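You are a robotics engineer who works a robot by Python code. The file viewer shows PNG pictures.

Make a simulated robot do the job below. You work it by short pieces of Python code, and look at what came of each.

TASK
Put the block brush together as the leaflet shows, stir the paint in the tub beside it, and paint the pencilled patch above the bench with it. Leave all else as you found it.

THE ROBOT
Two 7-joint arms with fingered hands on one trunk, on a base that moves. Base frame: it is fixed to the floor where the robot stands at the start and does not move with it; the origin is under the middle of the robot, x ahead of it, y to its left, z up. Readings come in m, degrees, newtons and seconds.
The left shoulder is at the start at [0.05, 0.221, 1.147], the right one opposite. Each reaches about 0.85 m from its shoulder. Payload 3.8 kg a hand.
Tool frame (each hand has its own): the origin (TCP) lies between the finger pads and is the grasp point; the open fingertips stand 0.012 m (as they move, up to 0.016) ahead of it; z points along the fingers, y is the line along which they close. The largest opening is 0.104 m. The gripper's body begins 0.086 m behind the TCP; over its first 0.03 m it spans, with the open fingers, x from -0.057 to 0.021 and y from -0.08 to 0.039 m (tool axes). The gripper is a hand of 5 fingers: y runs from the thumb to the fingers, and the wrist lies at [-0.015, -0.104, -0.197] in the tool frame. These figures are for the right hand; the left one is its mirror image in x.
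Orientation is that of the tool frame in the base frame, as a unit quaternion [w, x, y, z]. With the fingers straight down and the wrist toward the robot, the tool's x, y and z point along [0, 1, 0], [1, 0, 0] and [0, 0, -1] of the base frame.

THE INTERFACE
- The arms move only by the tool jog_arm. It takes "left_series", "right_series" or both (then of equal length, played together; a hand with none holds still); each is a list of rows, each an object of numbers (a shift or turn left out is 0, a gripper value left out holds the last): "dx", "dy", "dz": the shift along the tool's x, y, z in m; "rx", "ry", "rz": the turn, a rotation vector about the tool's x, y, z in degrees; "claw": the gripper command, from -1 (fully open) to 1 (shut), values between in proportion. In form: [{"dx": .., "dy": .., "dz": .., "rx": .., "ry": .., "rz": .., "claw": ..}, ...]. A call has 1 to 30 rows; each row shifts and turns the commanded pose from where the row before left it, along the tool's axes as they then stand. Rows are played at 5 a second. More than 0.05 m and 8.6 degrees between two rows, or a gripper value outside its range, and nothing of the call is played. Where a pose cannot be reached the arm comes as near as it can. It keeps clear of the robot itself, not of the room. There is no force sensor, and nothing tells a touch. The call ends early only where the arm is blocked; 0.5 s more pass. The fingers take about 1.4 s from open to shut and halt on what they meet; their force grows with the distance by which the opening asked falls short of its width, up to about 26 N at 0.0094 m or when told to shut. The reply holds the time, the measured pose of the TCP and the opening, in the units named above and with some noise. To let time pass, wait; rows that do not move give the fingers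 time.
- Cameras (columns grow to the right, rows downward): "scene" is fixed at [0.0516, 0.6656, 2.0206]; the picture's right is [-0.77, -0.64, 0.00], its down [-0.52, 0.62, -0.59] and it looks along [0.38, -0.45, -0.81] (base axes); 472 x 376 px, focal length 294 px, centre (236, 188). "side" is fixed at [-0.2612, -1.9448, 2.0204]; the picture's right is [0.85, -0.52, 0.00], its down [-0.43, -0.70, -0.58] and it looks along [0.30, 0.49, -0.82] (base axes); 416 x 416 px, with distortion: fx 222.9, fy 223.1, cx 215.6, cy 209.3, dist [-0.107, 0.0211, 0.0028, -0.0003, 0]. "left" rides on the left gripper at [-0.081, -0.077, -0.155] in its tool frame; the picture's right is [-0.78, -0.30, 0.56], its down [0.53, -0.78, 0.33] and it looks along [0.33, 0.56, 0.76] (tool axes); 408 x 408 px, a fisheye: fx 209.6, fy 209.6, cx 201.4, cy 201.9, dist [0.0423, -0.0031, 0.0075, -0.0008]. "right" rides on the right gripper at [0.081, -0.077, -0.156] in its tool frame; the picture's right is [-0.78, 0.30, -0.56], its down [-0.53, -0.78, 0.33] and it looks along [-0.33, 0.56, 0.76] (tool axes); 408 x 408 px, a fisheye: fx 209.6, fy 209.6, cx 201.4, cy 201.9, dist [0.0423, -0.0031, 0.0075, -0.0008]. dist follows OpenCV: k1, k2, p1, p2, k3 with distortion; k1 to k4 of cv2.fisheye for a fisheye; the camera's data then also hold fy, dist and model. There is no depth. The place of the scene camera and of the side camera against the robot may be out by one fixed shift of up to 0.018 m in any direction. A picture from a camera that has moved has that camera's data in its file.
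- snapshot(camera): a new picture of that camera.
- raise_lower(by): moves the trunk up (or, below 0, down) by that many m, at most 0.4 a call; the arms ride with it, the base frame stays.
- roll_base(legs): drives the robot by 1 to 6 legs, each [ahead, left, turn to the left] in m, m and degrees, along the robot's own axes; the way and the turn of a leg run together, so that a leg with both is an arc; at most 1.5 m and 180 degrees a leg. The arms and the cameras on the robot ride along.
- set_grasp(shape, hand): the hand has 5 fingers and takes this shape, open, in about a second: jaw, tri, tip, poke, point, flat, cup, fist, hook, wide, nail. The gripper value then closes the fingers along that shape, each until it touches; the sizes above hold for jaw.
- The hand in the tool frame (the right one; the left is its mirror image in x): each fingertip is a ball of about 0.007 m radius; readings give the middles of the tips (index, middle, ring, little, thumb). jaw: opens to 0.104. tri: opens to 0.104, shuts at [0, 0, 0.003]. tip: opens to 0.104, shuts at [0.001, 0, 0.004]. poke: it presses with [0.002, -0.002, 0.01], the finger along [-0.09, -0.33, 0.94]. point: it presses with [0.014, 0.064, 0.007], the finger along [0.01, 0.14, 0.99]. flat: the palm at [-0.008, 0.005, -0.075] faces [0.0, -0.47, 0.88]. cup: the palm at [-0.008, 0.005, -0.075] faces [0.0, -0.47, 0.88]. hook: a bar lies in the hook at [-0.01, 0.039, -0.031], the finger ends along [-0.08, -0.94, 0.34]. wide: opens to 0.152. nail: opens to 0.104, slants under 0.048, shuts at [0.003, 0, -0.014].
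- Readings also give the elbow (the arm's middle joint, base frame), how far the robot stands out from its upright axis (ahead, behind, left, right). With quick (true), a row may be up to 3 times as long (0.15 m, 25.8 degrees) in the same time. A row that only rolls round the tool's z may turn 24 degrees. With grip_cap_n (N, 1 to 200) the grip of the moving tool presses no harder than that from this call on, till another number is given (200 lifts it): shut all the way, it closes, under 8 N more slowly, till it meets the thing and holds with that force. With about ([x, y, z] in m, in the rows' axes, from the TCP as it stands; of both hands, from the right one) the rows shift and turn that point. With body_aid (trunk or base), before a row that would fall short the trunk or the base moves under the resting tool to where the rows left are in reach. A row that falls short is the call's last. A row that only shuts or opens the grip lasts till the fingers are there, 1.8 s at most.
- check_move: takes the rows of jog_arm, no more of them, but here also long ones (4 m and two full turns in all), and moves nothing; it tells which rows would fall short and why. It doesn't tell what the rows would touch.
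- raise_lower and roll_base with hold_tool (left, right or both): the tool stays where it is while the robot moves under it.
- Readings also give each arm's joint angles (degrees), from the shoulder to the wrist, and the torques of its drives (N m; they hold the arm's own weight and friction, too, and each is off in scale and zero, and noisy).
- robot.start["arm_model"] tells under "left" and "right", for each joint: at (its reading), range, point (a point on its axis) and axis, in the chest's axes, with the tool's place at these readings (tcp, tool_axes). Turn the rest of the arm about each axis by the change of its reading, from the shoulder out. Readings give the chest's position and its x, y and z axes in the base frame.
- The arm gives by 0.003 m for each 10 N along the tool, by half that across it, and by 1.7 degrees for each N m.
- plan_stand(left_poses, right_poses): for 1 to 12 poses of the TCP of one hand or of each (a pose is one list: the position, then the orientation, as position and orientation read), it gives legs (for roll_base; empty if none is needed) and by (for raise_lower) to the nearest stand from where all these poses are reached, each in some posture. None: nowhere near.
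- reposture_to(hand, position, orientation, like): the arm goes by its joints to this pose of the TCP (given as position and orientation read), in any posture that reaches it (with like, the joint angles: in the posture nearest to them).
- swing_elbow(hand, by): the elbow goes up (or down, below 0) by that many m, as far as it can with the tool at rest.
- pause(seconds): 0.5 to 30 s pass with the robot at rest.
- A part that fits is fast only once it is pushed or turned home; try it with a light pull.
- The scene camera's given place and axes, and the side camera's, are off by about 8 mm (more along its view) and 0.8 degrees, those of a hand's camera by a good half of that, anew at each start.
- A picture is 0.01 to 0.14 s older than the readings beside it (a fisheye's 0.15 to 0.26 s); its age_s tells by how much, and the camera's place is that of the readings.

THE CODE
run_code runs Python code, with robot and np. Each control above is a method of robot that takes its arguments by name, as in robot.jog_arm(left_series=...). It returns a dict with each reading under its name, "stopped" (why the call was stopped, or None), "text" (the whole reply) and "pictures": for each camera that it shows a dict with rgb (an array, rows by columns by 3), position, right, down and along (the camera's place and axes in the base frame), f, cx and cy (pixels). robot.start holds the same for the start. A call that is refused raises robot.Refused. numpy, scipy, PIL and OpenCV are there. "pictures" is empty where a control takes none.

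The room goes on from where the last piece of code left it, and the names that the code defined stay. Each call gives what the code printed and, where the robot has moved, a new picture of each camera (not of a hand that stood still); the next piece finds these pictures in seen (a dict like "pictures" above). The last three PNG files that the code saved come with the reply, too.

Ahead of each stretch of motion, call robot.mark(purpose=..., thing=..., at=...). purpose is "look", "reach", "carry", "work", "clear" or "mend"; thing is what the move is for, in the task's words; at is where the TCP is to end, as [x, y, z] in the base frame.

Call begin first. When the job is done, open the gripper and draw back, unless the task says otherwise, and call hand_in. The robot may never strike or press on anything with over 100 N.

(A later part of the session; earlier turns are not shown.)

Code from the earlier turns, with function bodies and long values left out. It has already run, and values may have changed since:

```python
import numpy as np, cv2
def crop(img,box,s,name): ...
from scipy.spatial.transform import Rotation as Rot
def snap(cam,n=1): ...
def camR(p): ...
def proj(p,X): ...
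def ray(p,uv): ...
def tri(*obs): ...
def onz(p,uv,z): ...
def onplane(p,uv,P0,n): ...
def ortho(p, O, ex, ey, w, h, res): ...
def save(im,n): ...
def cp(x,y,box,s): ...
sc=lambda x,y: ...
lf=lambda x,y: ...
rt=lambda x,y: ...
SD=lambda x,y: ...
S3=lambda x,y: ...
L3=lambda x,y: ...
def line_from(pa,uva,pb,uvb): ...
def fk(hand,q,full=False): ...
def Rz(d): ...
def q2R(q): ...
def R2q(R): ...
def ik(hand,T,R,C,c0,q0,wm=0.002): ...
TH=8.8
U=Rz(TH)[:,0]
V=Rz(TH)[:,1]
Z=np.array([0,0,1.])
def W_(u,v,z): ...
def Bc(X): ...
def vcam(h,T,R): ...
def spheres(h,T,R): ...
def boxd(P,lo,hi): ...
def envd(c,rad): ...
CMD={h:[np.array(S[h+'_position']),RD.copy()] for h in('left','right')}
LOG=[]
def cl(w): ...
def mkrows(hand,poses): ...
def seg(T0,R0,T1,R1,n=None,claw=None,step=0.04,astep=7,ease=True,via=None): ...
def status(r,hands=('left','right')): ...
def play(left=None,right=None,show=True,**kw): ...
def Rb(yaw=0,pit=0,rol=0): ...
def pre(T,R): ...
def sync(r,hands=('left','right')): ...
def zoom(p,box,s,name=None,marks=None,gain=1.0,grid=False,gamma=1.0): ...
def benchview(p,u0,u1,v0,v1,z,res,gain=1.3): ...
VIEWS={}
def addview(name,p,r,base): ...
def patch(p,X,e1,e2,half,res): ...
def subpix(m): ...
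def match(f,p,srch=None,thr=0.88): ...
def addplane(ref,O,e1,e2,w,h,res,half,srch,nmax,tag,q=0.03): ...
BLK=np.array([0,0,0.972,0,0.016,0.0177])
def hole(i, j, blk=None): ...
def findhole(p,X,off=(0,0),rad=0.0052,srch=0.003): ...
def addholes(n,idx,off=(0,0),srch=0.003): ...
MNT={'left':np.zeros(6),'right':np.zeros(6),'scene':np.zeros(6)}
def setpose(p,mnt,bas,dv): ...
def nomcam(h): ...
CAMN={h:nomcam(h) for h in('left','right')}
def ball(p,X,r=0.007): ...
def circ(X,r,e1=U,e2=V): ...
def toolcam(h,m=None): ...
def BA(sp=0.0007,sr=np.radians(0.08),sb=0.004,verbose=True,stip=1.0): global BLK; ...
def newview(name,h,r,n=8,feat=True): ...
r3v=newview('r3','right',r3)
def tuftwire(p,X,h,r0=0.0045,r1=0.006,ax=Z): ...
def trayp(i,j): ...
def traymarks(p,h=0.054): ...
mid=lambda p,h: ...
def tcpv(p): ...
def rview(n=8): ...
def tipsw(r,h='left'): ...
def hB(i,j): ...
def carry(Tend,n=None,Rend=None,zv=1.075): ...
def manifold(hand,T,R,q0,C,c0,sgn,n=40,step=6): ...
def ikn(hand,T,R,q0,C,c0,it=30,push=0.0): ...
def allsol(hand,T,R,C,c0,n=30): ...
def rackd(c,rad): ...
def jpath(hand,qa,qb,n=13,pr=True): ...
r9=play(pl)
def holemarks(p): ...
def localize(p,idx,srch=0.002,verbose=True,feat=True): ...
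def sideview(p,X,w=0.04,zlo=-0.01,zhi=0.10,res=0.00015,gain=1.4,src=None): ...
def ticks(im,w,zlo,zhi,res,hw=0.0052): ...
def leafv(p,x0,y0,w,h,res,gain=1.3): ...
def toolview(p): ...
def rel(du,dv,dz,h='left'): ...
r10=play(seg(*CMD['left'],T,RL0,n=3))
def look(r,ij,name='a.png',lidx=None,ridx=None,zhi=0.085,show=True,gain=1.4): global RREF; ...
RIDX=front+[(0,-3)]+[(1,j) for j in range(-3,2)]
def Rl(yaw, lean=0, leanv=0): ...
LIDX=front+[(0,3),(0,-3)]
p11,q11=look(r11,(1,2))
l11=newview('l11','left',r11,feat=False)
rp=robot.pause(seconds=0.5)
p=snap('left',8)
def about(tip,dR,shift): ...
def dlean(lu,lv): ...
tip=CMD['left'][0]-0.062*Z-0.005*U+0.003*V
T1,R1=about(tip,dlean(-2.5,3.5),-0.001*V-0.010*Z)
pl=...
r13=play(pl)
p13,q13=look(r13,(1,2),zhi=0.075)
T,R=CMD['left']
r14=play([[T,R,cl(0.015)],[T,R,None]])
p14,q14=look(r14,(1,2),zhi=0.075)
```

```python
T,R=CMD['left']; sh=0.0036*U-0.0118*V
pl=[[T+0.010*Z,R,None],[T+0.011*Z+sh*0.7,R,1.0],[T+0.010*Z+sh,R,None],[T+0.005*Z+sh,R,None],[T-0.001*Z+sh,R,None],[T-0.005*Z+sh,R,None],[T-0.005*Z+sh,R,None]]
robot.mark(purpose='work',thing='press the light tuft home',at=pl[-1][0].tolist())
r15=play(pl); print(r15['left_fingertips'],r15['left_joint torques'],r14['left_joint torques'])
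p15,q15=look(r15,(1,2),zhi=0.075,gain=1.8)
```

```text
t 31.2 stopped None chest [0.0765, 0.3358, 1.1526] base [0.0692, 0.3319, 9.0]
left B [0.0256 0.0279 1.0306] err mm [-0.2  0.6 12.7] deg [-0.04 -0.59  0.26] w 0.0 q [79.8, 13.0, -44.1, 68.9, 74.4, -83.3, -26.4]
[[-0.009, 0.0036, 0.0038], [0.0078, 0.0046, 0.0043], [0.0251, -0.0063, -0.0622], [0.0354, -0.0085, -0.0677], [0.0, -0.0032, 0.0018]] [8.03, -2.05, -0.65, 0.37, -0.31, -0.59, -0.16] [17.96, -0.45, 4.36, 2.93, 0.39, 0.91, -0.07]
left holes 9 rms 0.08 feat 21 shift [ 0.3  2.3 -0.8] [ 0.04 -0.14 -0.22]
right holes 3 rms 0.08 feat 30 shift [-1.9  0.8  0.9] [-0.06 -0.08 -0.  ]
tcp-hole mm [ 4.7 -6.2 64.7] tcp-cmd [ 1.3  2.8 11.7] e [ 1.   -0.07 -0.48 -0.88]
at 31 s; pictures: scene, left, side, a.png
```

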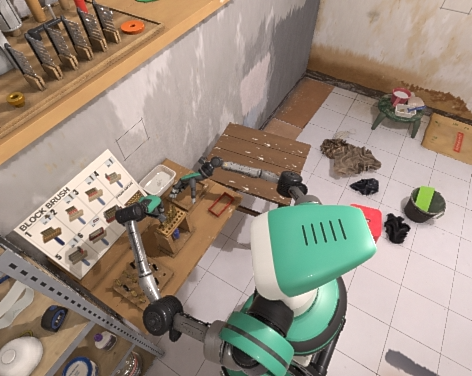

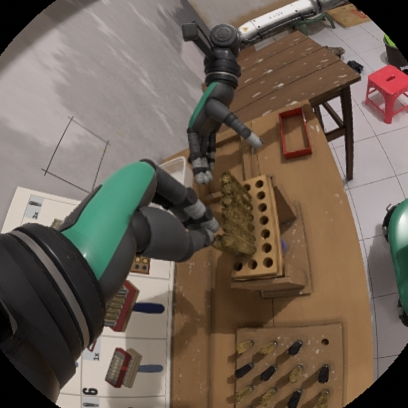

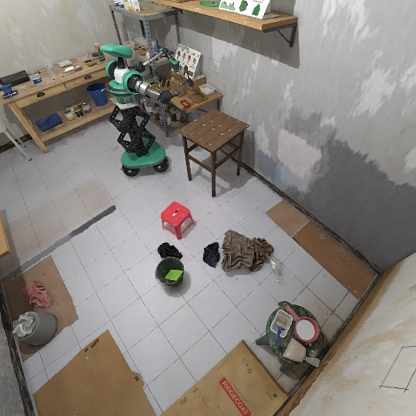

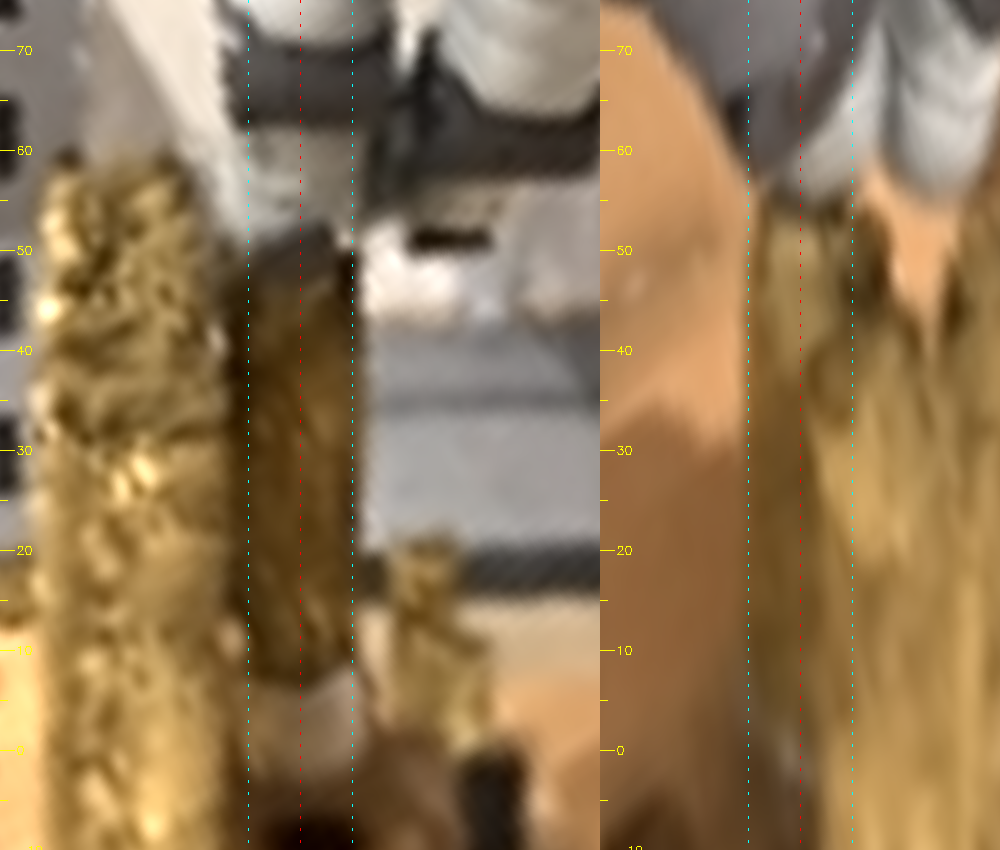

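```python
def force(ra,rb,h='left'):
    C=np.array(rb['chest axes']).T; t,r,pts,ax=fk(h,rb[h+'_joint angles'],True); J=np.cross(ax,t-pts)
    dt=np.array(rb[h+'_joint torques'])-np.array(ra[h+'_joint torques'])
    F=-np.linalg.lstsq(J,dt,rcond=None)[0]; F=C@F; return np.round([F@U,F@V,F[2]],1)
print('force on hand',force(r14,r15),'earlier',force(r9,r10))
localize(q15,RIDX,srch=0.006); localize(q15,RIDX); RREF=q15
kw=dict(w=0.045,zlo=-0.01,zhi=0.085,res=0.0001)
save(np.hstack([ticks(sideview(q,hole(1,2),**kw,gain=1.9)[0],**kw) for q in(q13,q14,q15)]),'a.png')
save(np.hstack([zoom(p,(185,190,265,280),9,gain=1.9) for p in(p14,p15)]),'b.png')
```

```text
force on hand [ 0.9  4.2 16.8] earlier [2.1 1.5 9.9]
right holes 13 rms 0.08 feat 46 shift [ 0.1 -0.1  0.2] [0.   0.03 0.02]
right holes 13 rms 0.08 feat 46 shift [-0.  0. -0.] [ 0.01 -0.   -0.  ]
at 31 s; pictures: a.png, b.png
```

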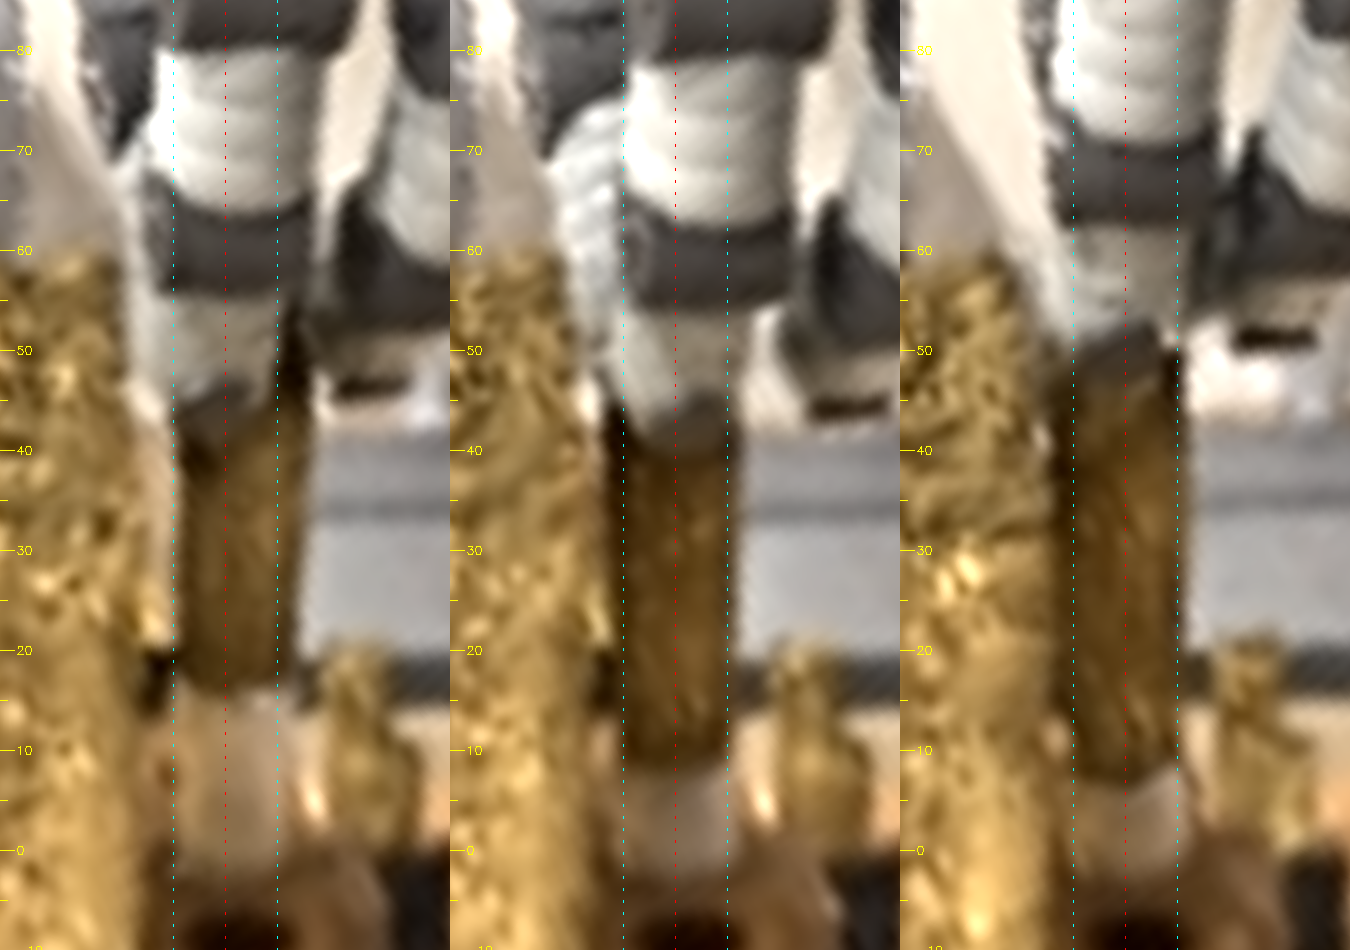

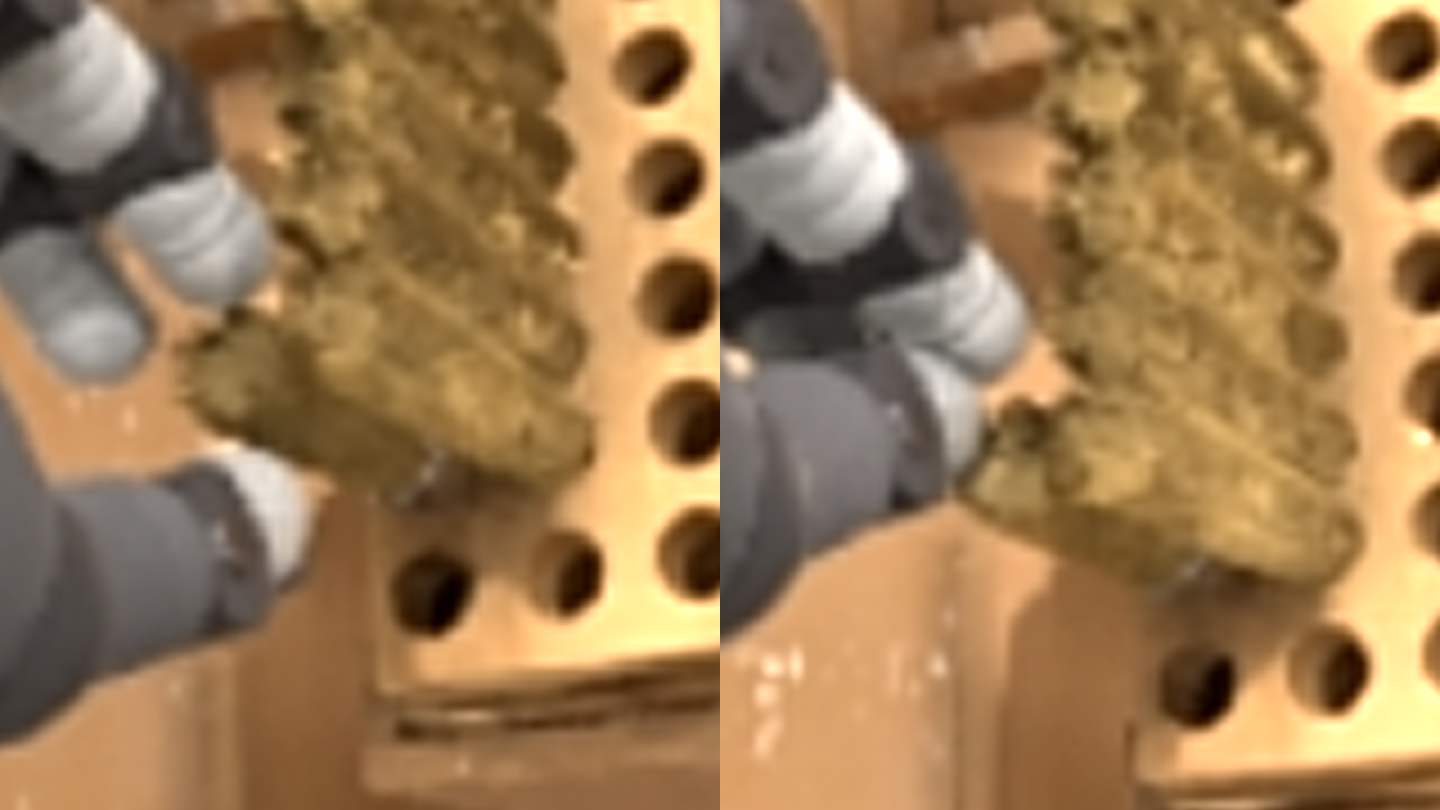

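```python
T,R=CMD['left']
pl=[[T-0.005*Z-0.001*U,R,None],[T-0.009*Z-0.001*U,R,None],[T-0.009*Z-0.001*U,R,None]]
robot.mark(purpose='work',thing='press the light tuft home',at=pl[-1][0].tolist())
r16=play(pl); print(r16['left_fingertips'],force(r14,r16))
def look(r,ij,name='a.png',lidx=None,ridx=None,zhi=0.085,show=True,gain=1.6):
    global RREF
    p=snap('left',6); p['name']='left'; p['gray']=p['fl'].mean(2).astype(np.float32); p['T']=np.array(r['left_position']); p['R']=q2R(r['left_orientation']); p['raw']={k:np.array(p[k]) for k in('position','right','down','along')}
    setpose(p,MNT['left'],np.zeros(3),np.r_[0.5*(p['T']+p['R']@CAMN['left'][0]-p['raw']['position']),0,0,0])
    localize(p,lidx if lidx is not None else LIDX,srch=0.004,verbose=False); localize(p,lidx if lidx is not None else LIDX,srch=0.0015,verbose=show)
    q=rview(8); localize(q,[],verbose=False); localize(q,ridx if ridx is not None else RIDX,srch=0.003,verbose=False); localize(q,ridx if ridx is not None else RIDX,srch=0.0015,verbose=show); RREF=q
    Xh=hole(*ij); kw=dict(w=0.06,zlo=-0.01,zhi=zhi,res=0.0001); kw2=dict(kw,w=0.04)
    a,ea=sideview(q,Xh,**kw,gain=gain); b,eb=sideview(p,Xh,**kw2,gain=gain)
    T,R=tcpv(p); print('tcp-hole mm',np.round((Bc(T)-Bc(Xh))*1000,1),'tcp-cmd',np.round((Bc(T)-Bc(CMD['left'][0]))*1000,1),'e',np.round([ea@U,ea@V,eb@U,eb@V],2))
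    if name: save(np.hstack([ticks(a,**kw),ticks(b,**kw2)]),name)
    return p,q
p16,q16=look(r16,(1,2),name=None)
kw=dict(w=0.045,zlo=-0.01,zhi=0.075,res=0.0001)
save(np.hstack([ticks(sideview(q,hole(1,2),**kw,gain=1.9)[0],**kw) for q in(q14,q15,q16)]),'a.png')
save(np.hstack([zoom(p,(185,190,265,280),9,gain=1.9) for p in(p15,p16)]),'b.png')
```

```text
t 32.2 stopped None chest [0.0761, 0.3351, 1.152] base [0.0692, 0.3319, 9.0]
left B [0.0245 0.0282 1.0298] err mm [-0.3  0.9 20.9] deg [-0.18 -0.98  0.27] w 0.0 q [79.4, 13.1, -44.0, 69.5, 74.2, -82.9, -26.4]
[[-0.009, 0.0036, 0.0038], [0.0078, 0.0046, 0.0043], [0.0251, -0.0053, -0.0655], [0.0368, -0.0066, -0.0714], [0.0007, -0.0019, 0.0025]] [ 4.6  4.1 29.1]
left holes 9 rms 0.07 feat 22 shift [ 0.  -0.1 -0.3] [ 0.01 -0.02  0.02]
right holes 13 rms 0.11 feat 45 shift [0. 0. 0.] [-0.01  0.    0.  ]
tcp-hole mm [ 3.6 -5.4 63.8] tcp-cmd [ 1.3  3.5 19.8] e [ 1.   -0.08 -0.49 -0.87]
at 32 s; pictures: scene, side, a.png, b.png
```

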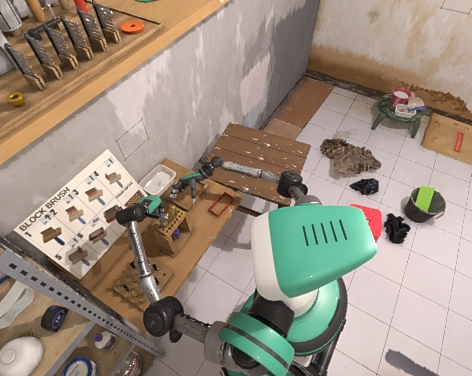

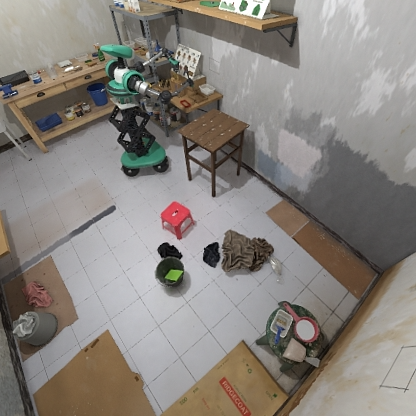

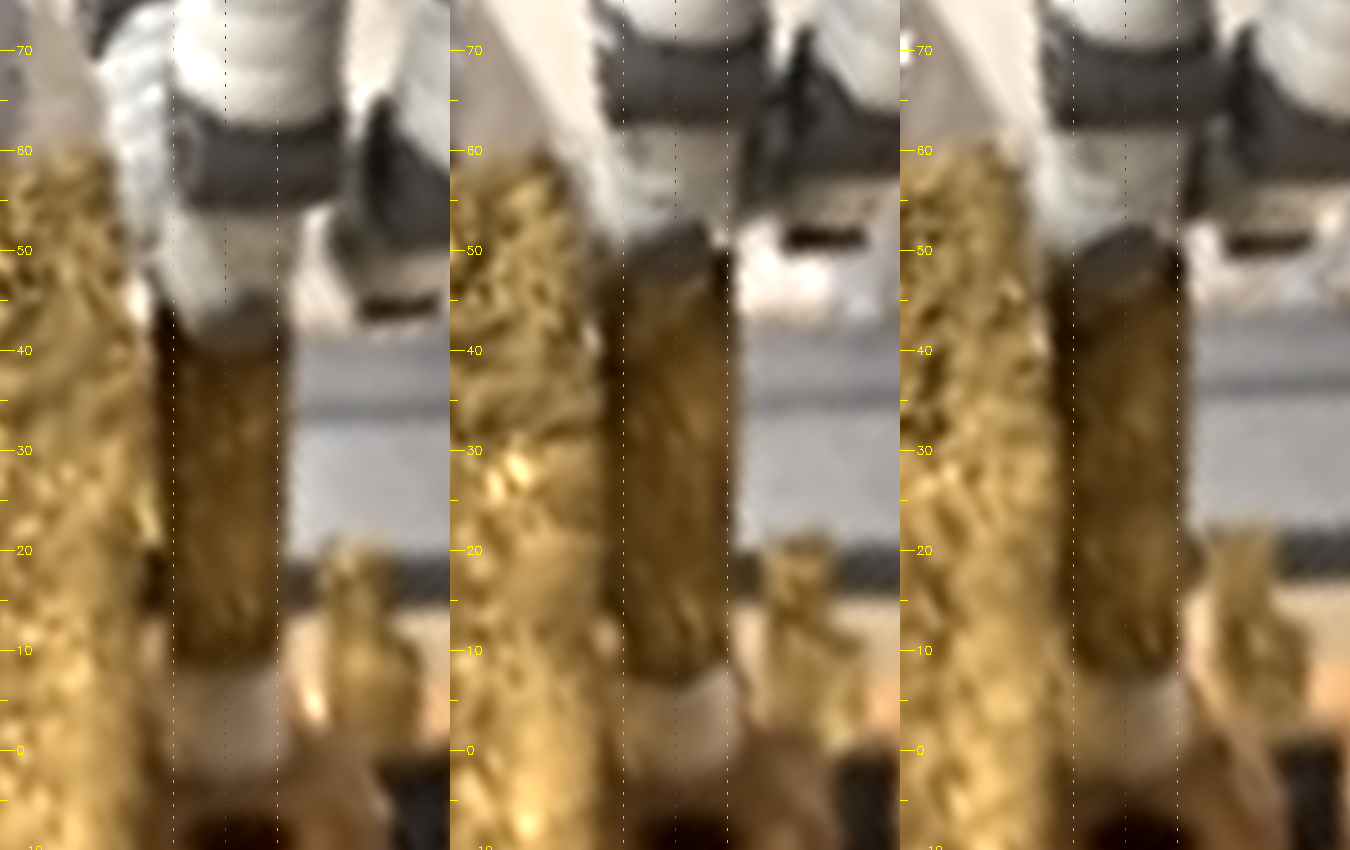

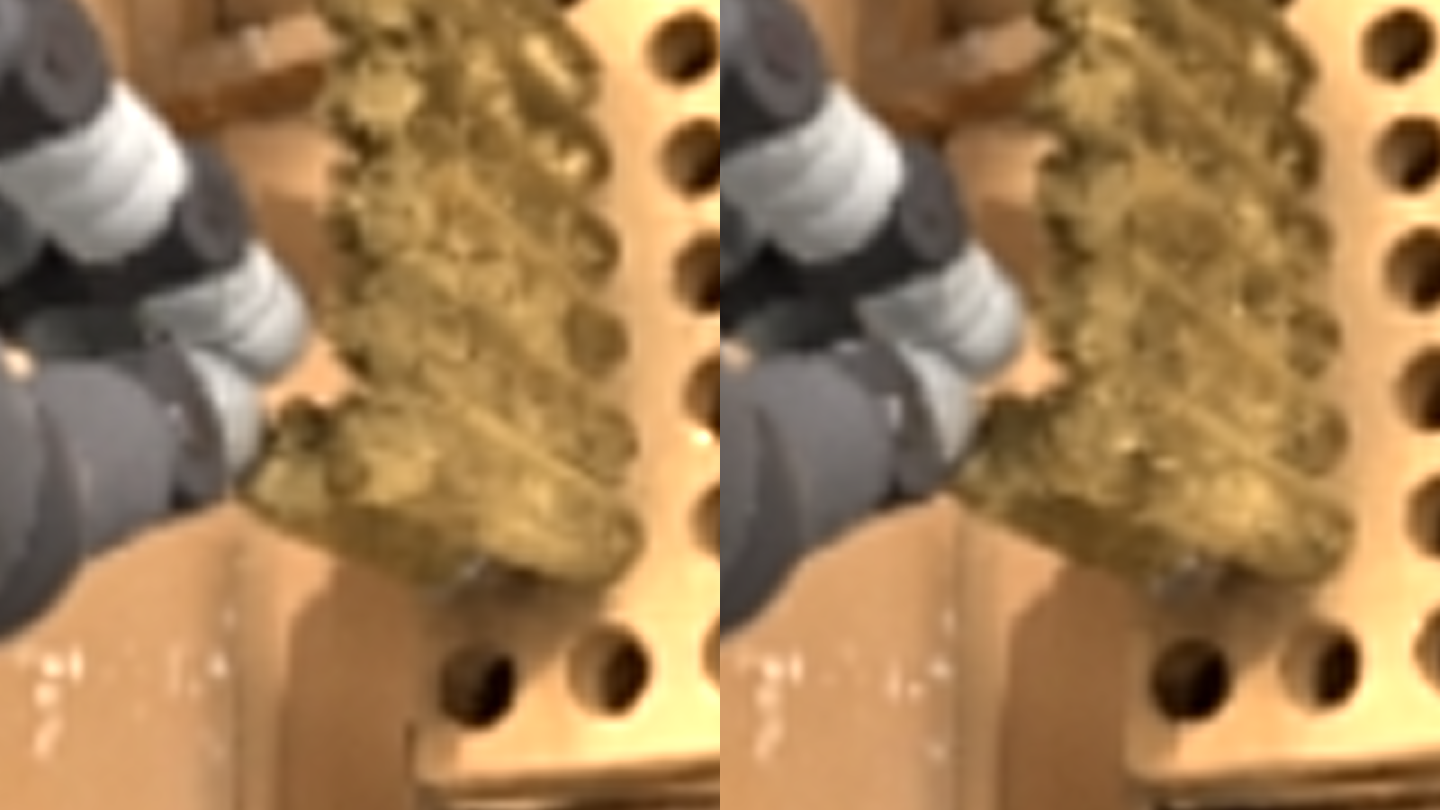

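```python
def planeview(p,O,e1,e2,w,h,res,gain=1.5):
    i,j=np.meshgrid(np.arange(int(round(w/res))),np.arange(int(round(h/res))))
    uv=proj(p,O+(i[...,None]*res)*e1+(j[...,None]*res)*e2).astype(np.float32)
    return np.clip(cv2.remap(p['fl'],uv[...,0],uv[...,1],cv2.INTER_CUBIC)*gain,0,255).astype(np.uint8)
UB=Rz(TH+BLK[3])[:,0]; VB=Rz(TH+BLK[3])[:,1]; HC=hole(0,0)
def boxm(p,hu,hv,z0,z1,col,c=None,e=(None,None)):
    c=HC if c is None else c; eu=UB if e[0] is None else e[0]; ev=VB if e[1] is None else e[1]
    cs=[(-hu,-hv),(-hu,hv),(hu,hv),(hu,-hv)]; out=[]
    def ln(a,b): t=np.linspace(0,1,12)[:,None]; return (proj(p,a*(1-t)+b*t),col,'line')
    for k in range(4):
        a=c+cs[k][0]*eu+cs[k][1]*ev; b=c+cs[(k+1)%4][0]*eu+cs[(k+1)%4][1]*ev
        out+=[ln(a+z0*Z,b+z0*Z),ln(a+z1*Z,b+z1*Z),ln(a+z0*Z,a+z1*Z)]
    return out
l4=VIEWS['l4']; l3=VIEWS['l3']
mk=lambda p: boxm(p,0.0265,0.059,-0.014,0,(0,255,255))+boxm(p,0.029,0.0615,-0.026,-0.014,(255,0,255))
zoom(l3,(225,10,395,140),8,'a.png',mk(l3),gain=1.5)
zoom(r3v,(60,205,165,305),11,'b.png',mk(r3v),gain=1.4)
ims=[zoom(VIEWS['l1'],(228,178,300,245),10,gain=1.3),zoom(VIEWS['r1'],(105,200,177,267),10,gain=1.3)]
save(np.hstack(ims),'c.png')
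```

```text
at 32 s; pictures: a.png, b.png, c.png
```

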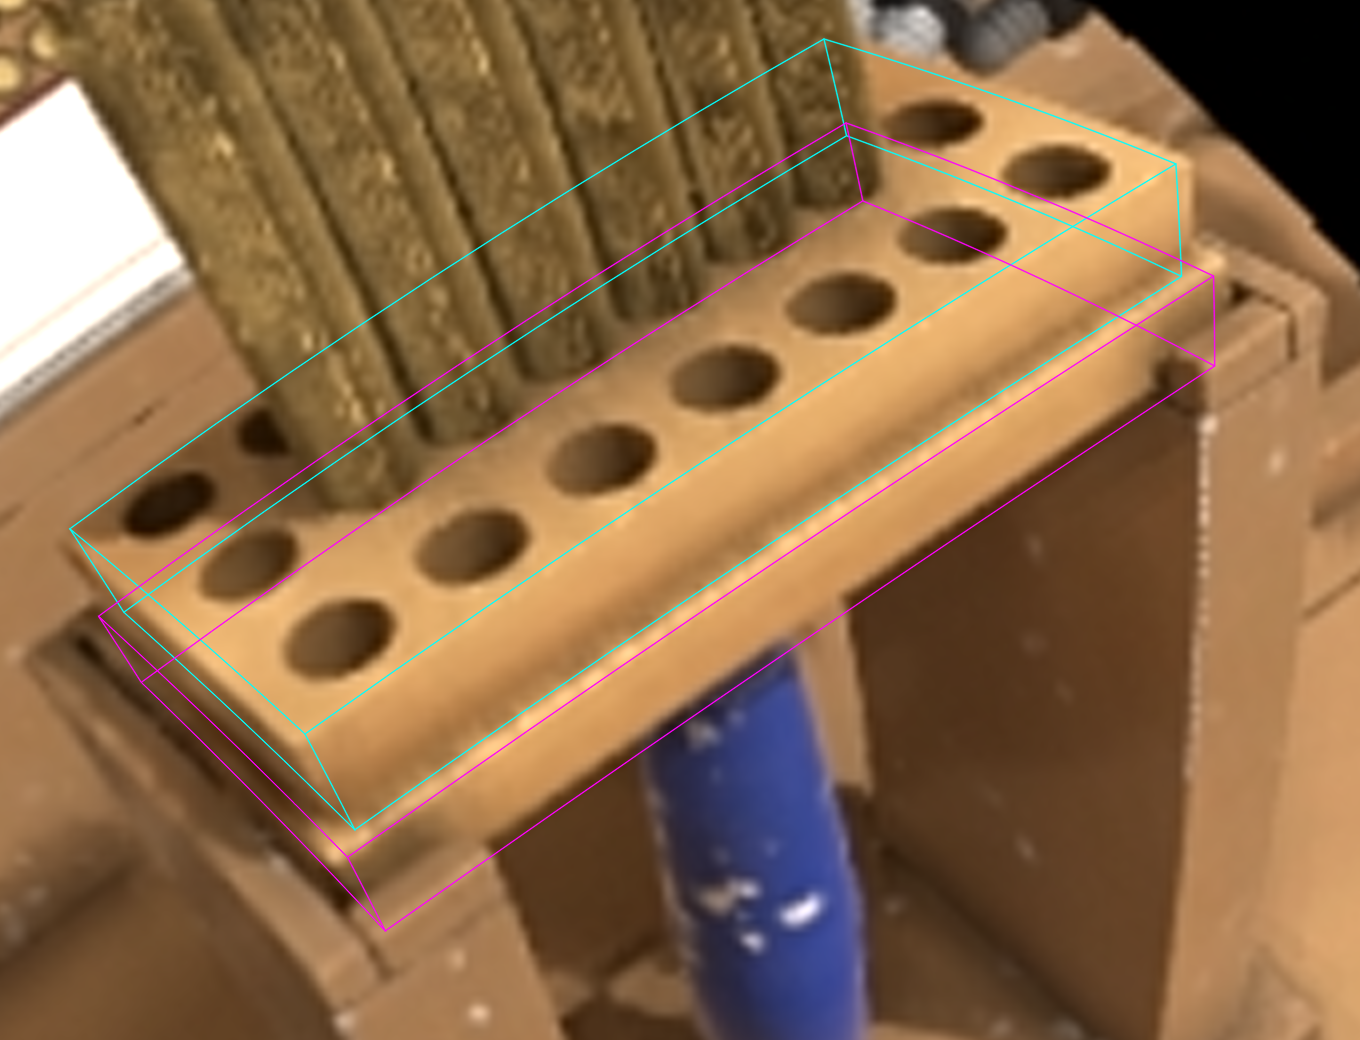

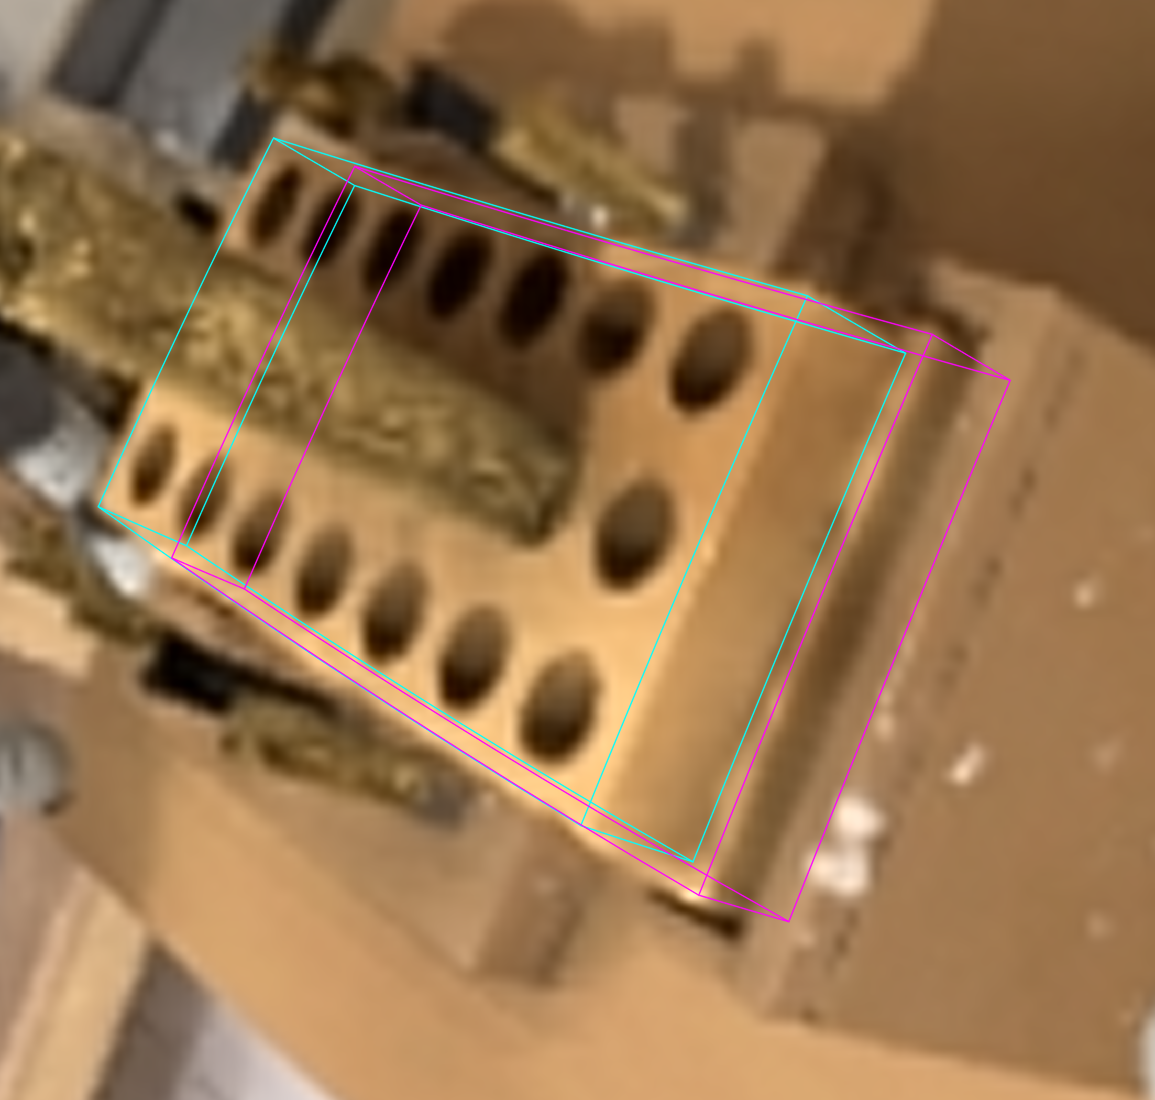

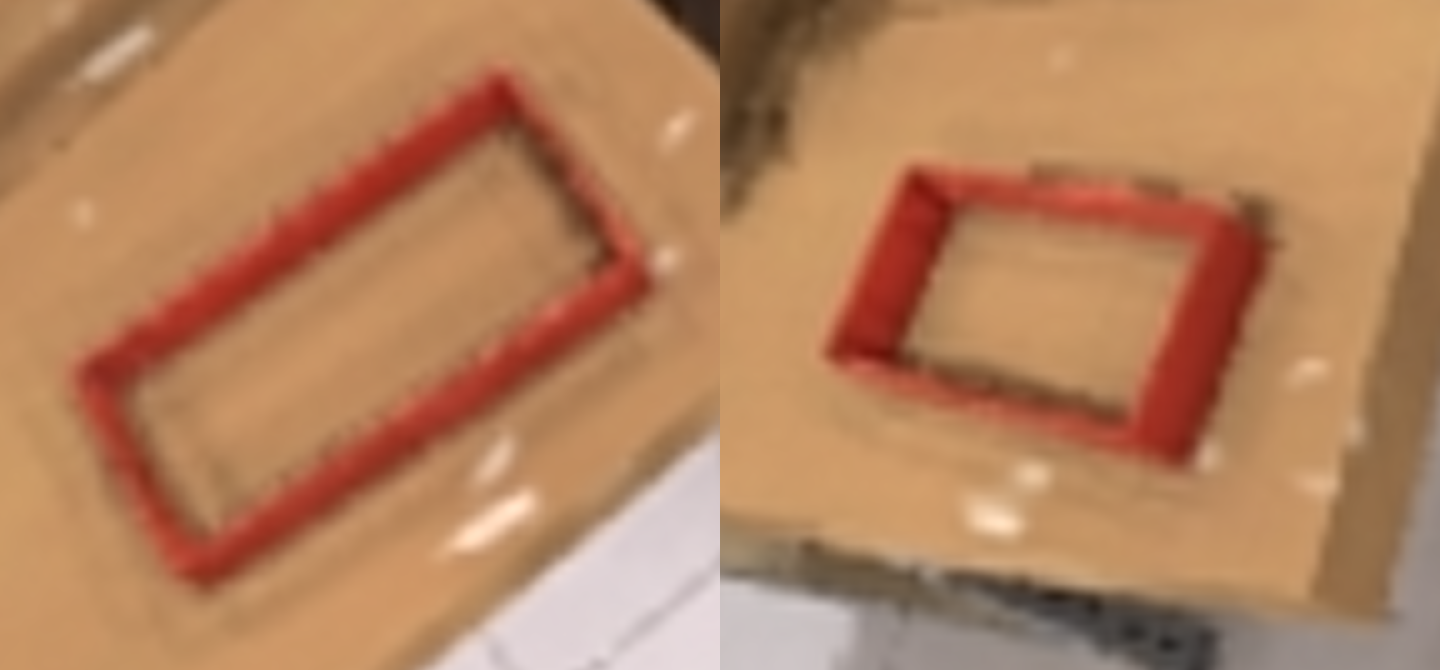

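```python
ims=[leafv(VIEWS[n],0.205,0.165,0.095,0.085,0.0001,gain=1.0) for n in('l3','l4')]
m=np.mean(ims,0); m=m+1.0*(m-cv2.GaussianBlur(m,(0,0),12)); save((255*np.clip(m/210,0,1)**0.75).astype(np.uint8),'a.png')
ims=[leafv(VIEWS[n],0.005,0.185,0.2,0.075,0.00014,gain=1.0) for n in('l3','l4')]
m=np.mean(ims,0); m=m+1.0*(m-cv2.GaussianBlur(m,(0,0),10)); save((255*np.clip((m-40)/170,0,1)).astype(np.uint8),'b.png')
ims=[leafv(VIEWS[n],0.31,0.03,0.095,0.1,0.0001,gain=1.0) for n in('l9','l5')]
m=np.mean(ims,0); m=m+1.0*(m-cv2.GaussianBlur(m,(0,0),12)); save((255*np.clip((m-40)/170,0,1)).astype(np.uint8),'c.png')
```

```text
at 32 s; pictures: a.png, b.png, c.png
```

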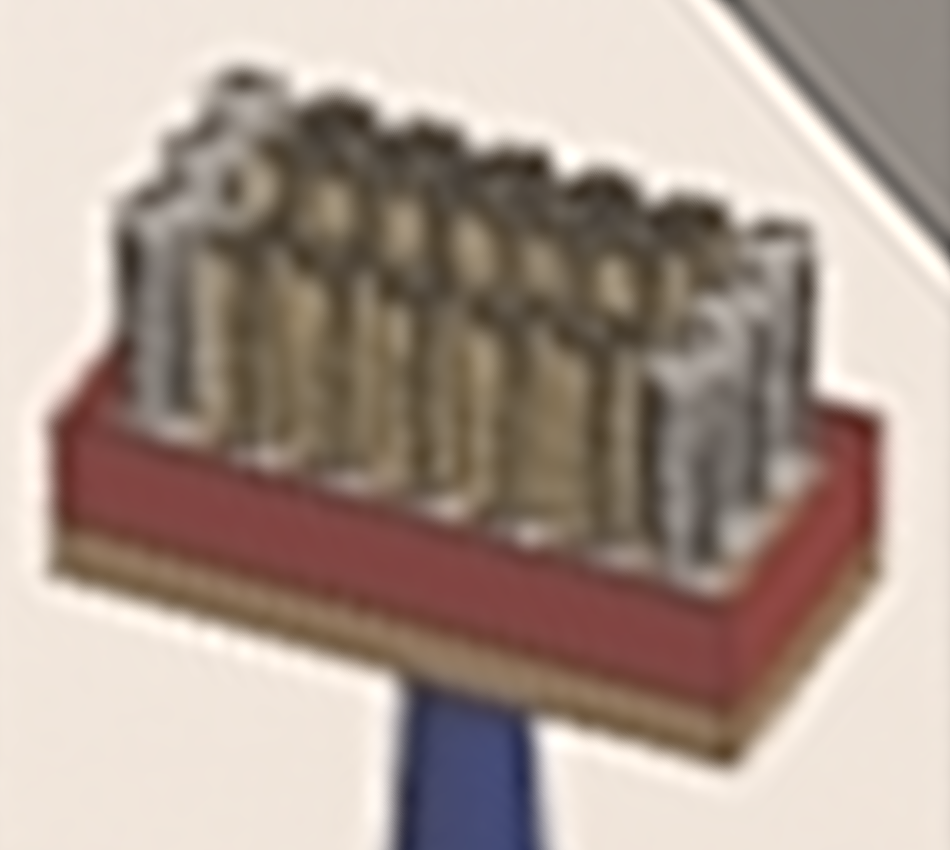

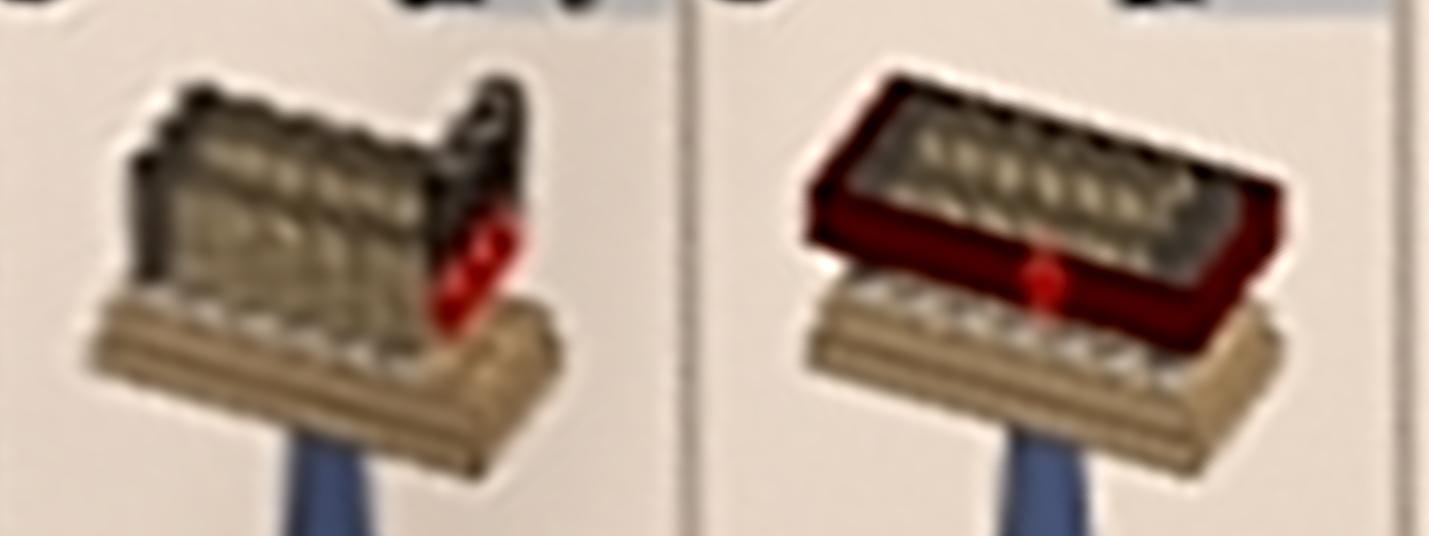

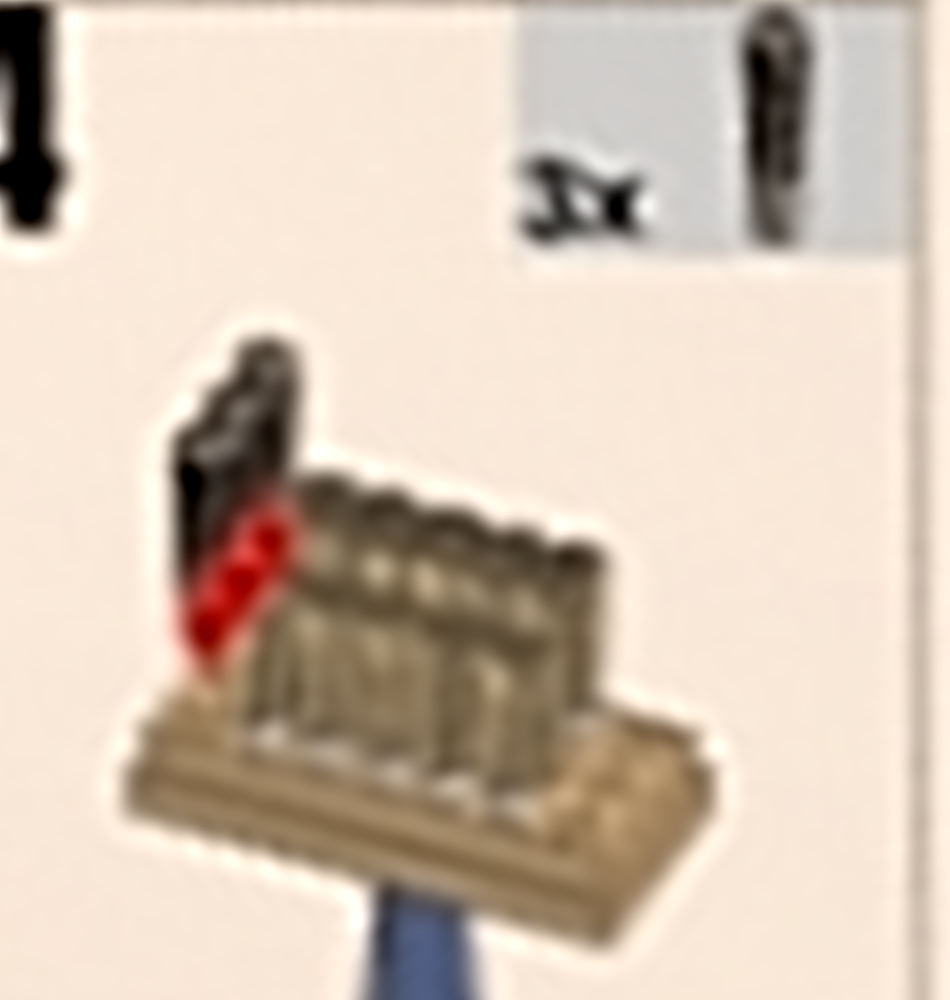

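```python
T13=LOG[-4][1]['left'][0].copy(); R=CMD['left'][1]; T=CMD['left'][0]; print(Bc(T13),Bc(T))
Tq=T13-0.001*U-0.0005*V-0.0075*Z
up=T+0.024*Z
pl=[[T+0.014*Z,R,None],[up,R,None],[np.r_[Tq[:2],up[2]],R,cl(0.017)],[Tq+0.006*Z,R,None],[Tq,R,None],[Tq,R,1.0]]
robot.mark(purpose='work',thing='light pull on the pressed tuft',at=Tq.tolist())
r17=play(pl,grip_cap_n=3); print(r17['left_fingertips'],force(r14,r17))
p17,q17=look(r17,(1,2),zhi=0.075,gain=1.9)
```

```text
[0.0222 0.0391 1.0229] [0.0248 0.0273 1.0089]
t 34.6 stopped None chest [0.0791, 0.3334, 1.1524] base [0.0692, 0.3319, 9.0]
left B [0.0237 0.0378 1.0155] err mm [ 2.5 -0.8  0.1] deg [ 0.18 -0.06  0.13] w 0.0068 q [78.2, 15.5, -45.0, 71.5, 75.6, -82.6, -26.4]
[[-0.0094, 0.0115, 0.0041], [0.0081, 0.0061, 0.0036], [0.0258, -0.0065, -0.0569], [0.0349, -0.0079, -0.0631], [0.0004, -0.0134, 0.0028]] [ 0.3 -0.4  0.1]
left holes 9 rms 0.37 feat 22 shift [ 0.  0. -0.] [-0.01  0.    0.  ]
right holes 13 rms 0.24 feat 47 shift [ 0. -0. -0.] [0. 0. 0.]
tcp-hole mm [ 2.9  3.3 50.5] tcp-cmd [4.1 0.9 0. ] e [ 1.   -0.07 -0.53 -0.84]
at 35 s; pictures: scene, left, side, a.png
```

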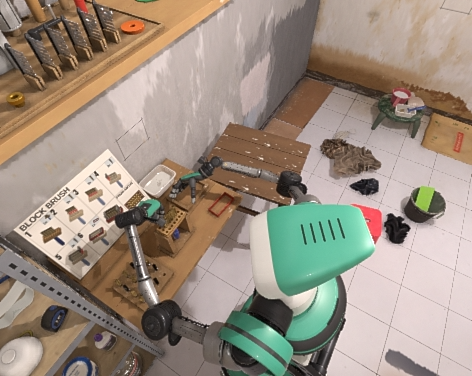

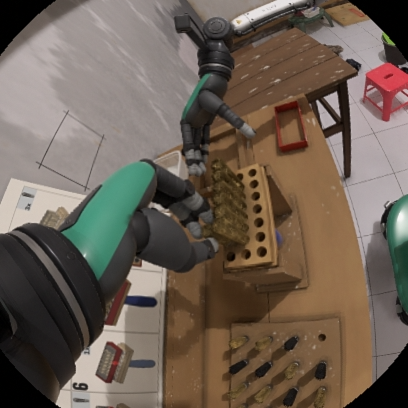

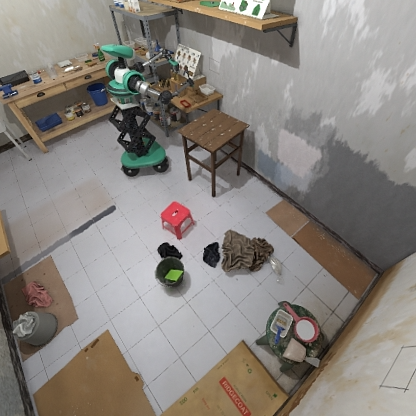

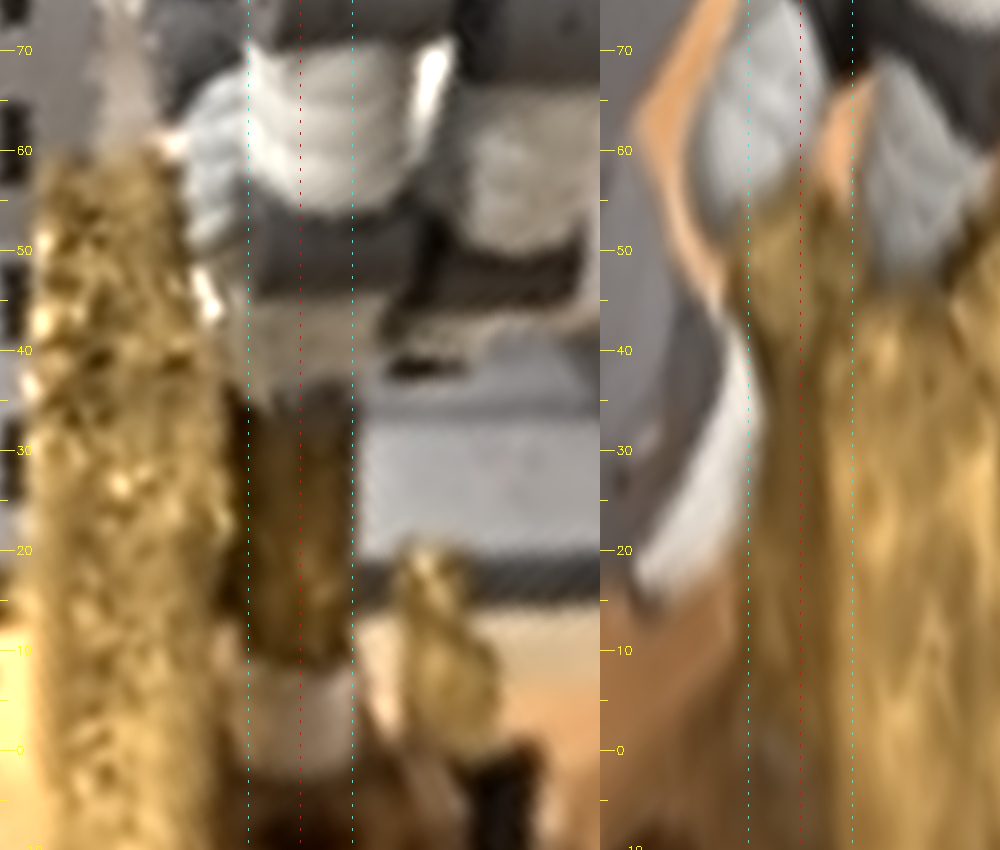

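```python
T,R=CMD['left']
robot.mark(purpose='work',thing='light pull on the pressed tuft',at=(T+0.005*Z).tolist())
r18=play([[T+0.0025*Z,R,None],[T+0.005*Z,R,None],[T+0.005*Z,R,None]]); print(r18['left_fingertips'],force(r14,r18))
p18,q18=look(r18,(1,2),zhi=0.075,gain=1.9)
```

```text
t 35.5 stopped None chest [0.0791, 0.3334, 1.1524] base [0.0692, 0.3319, 9.0]
left B [0.0225 0.0371 1.0198] err mm [ 1.3 -1.5 -0.6] deg [0.15 0.05 0.13] w 0.006 q [78.6, 15.5, -44.8, 71.6, 75.7, -82.9, -26.1]
[[-0.0086, 0.0118, 0.005], [0.0094, 0.0058, 0.0035], [0.025, -0.0057, -0.0602], [0.0371, -0.007, -0.0653], [-0.0002, -0.0118, 0.0029]] [-1.7  0.7 -1.4]
left holes 9 rms 0.13 feat 22 shift [-0.1 -0.2  0.1] [ 0.05 -0.    0.01]
right holes 6 rms 0.22 feat 46 shift [-0.3  0.  -0.2] [ 0.02 -0.03 -0.02]
tcp-hole mm [ 0.5  3.1 53.9] tcp-cmd [ 1.7  0.7 -1.5] e [ 1.   -0.07 -0.52 -0.86]
at 36 s; pictures: scene, left, side, a.png
```

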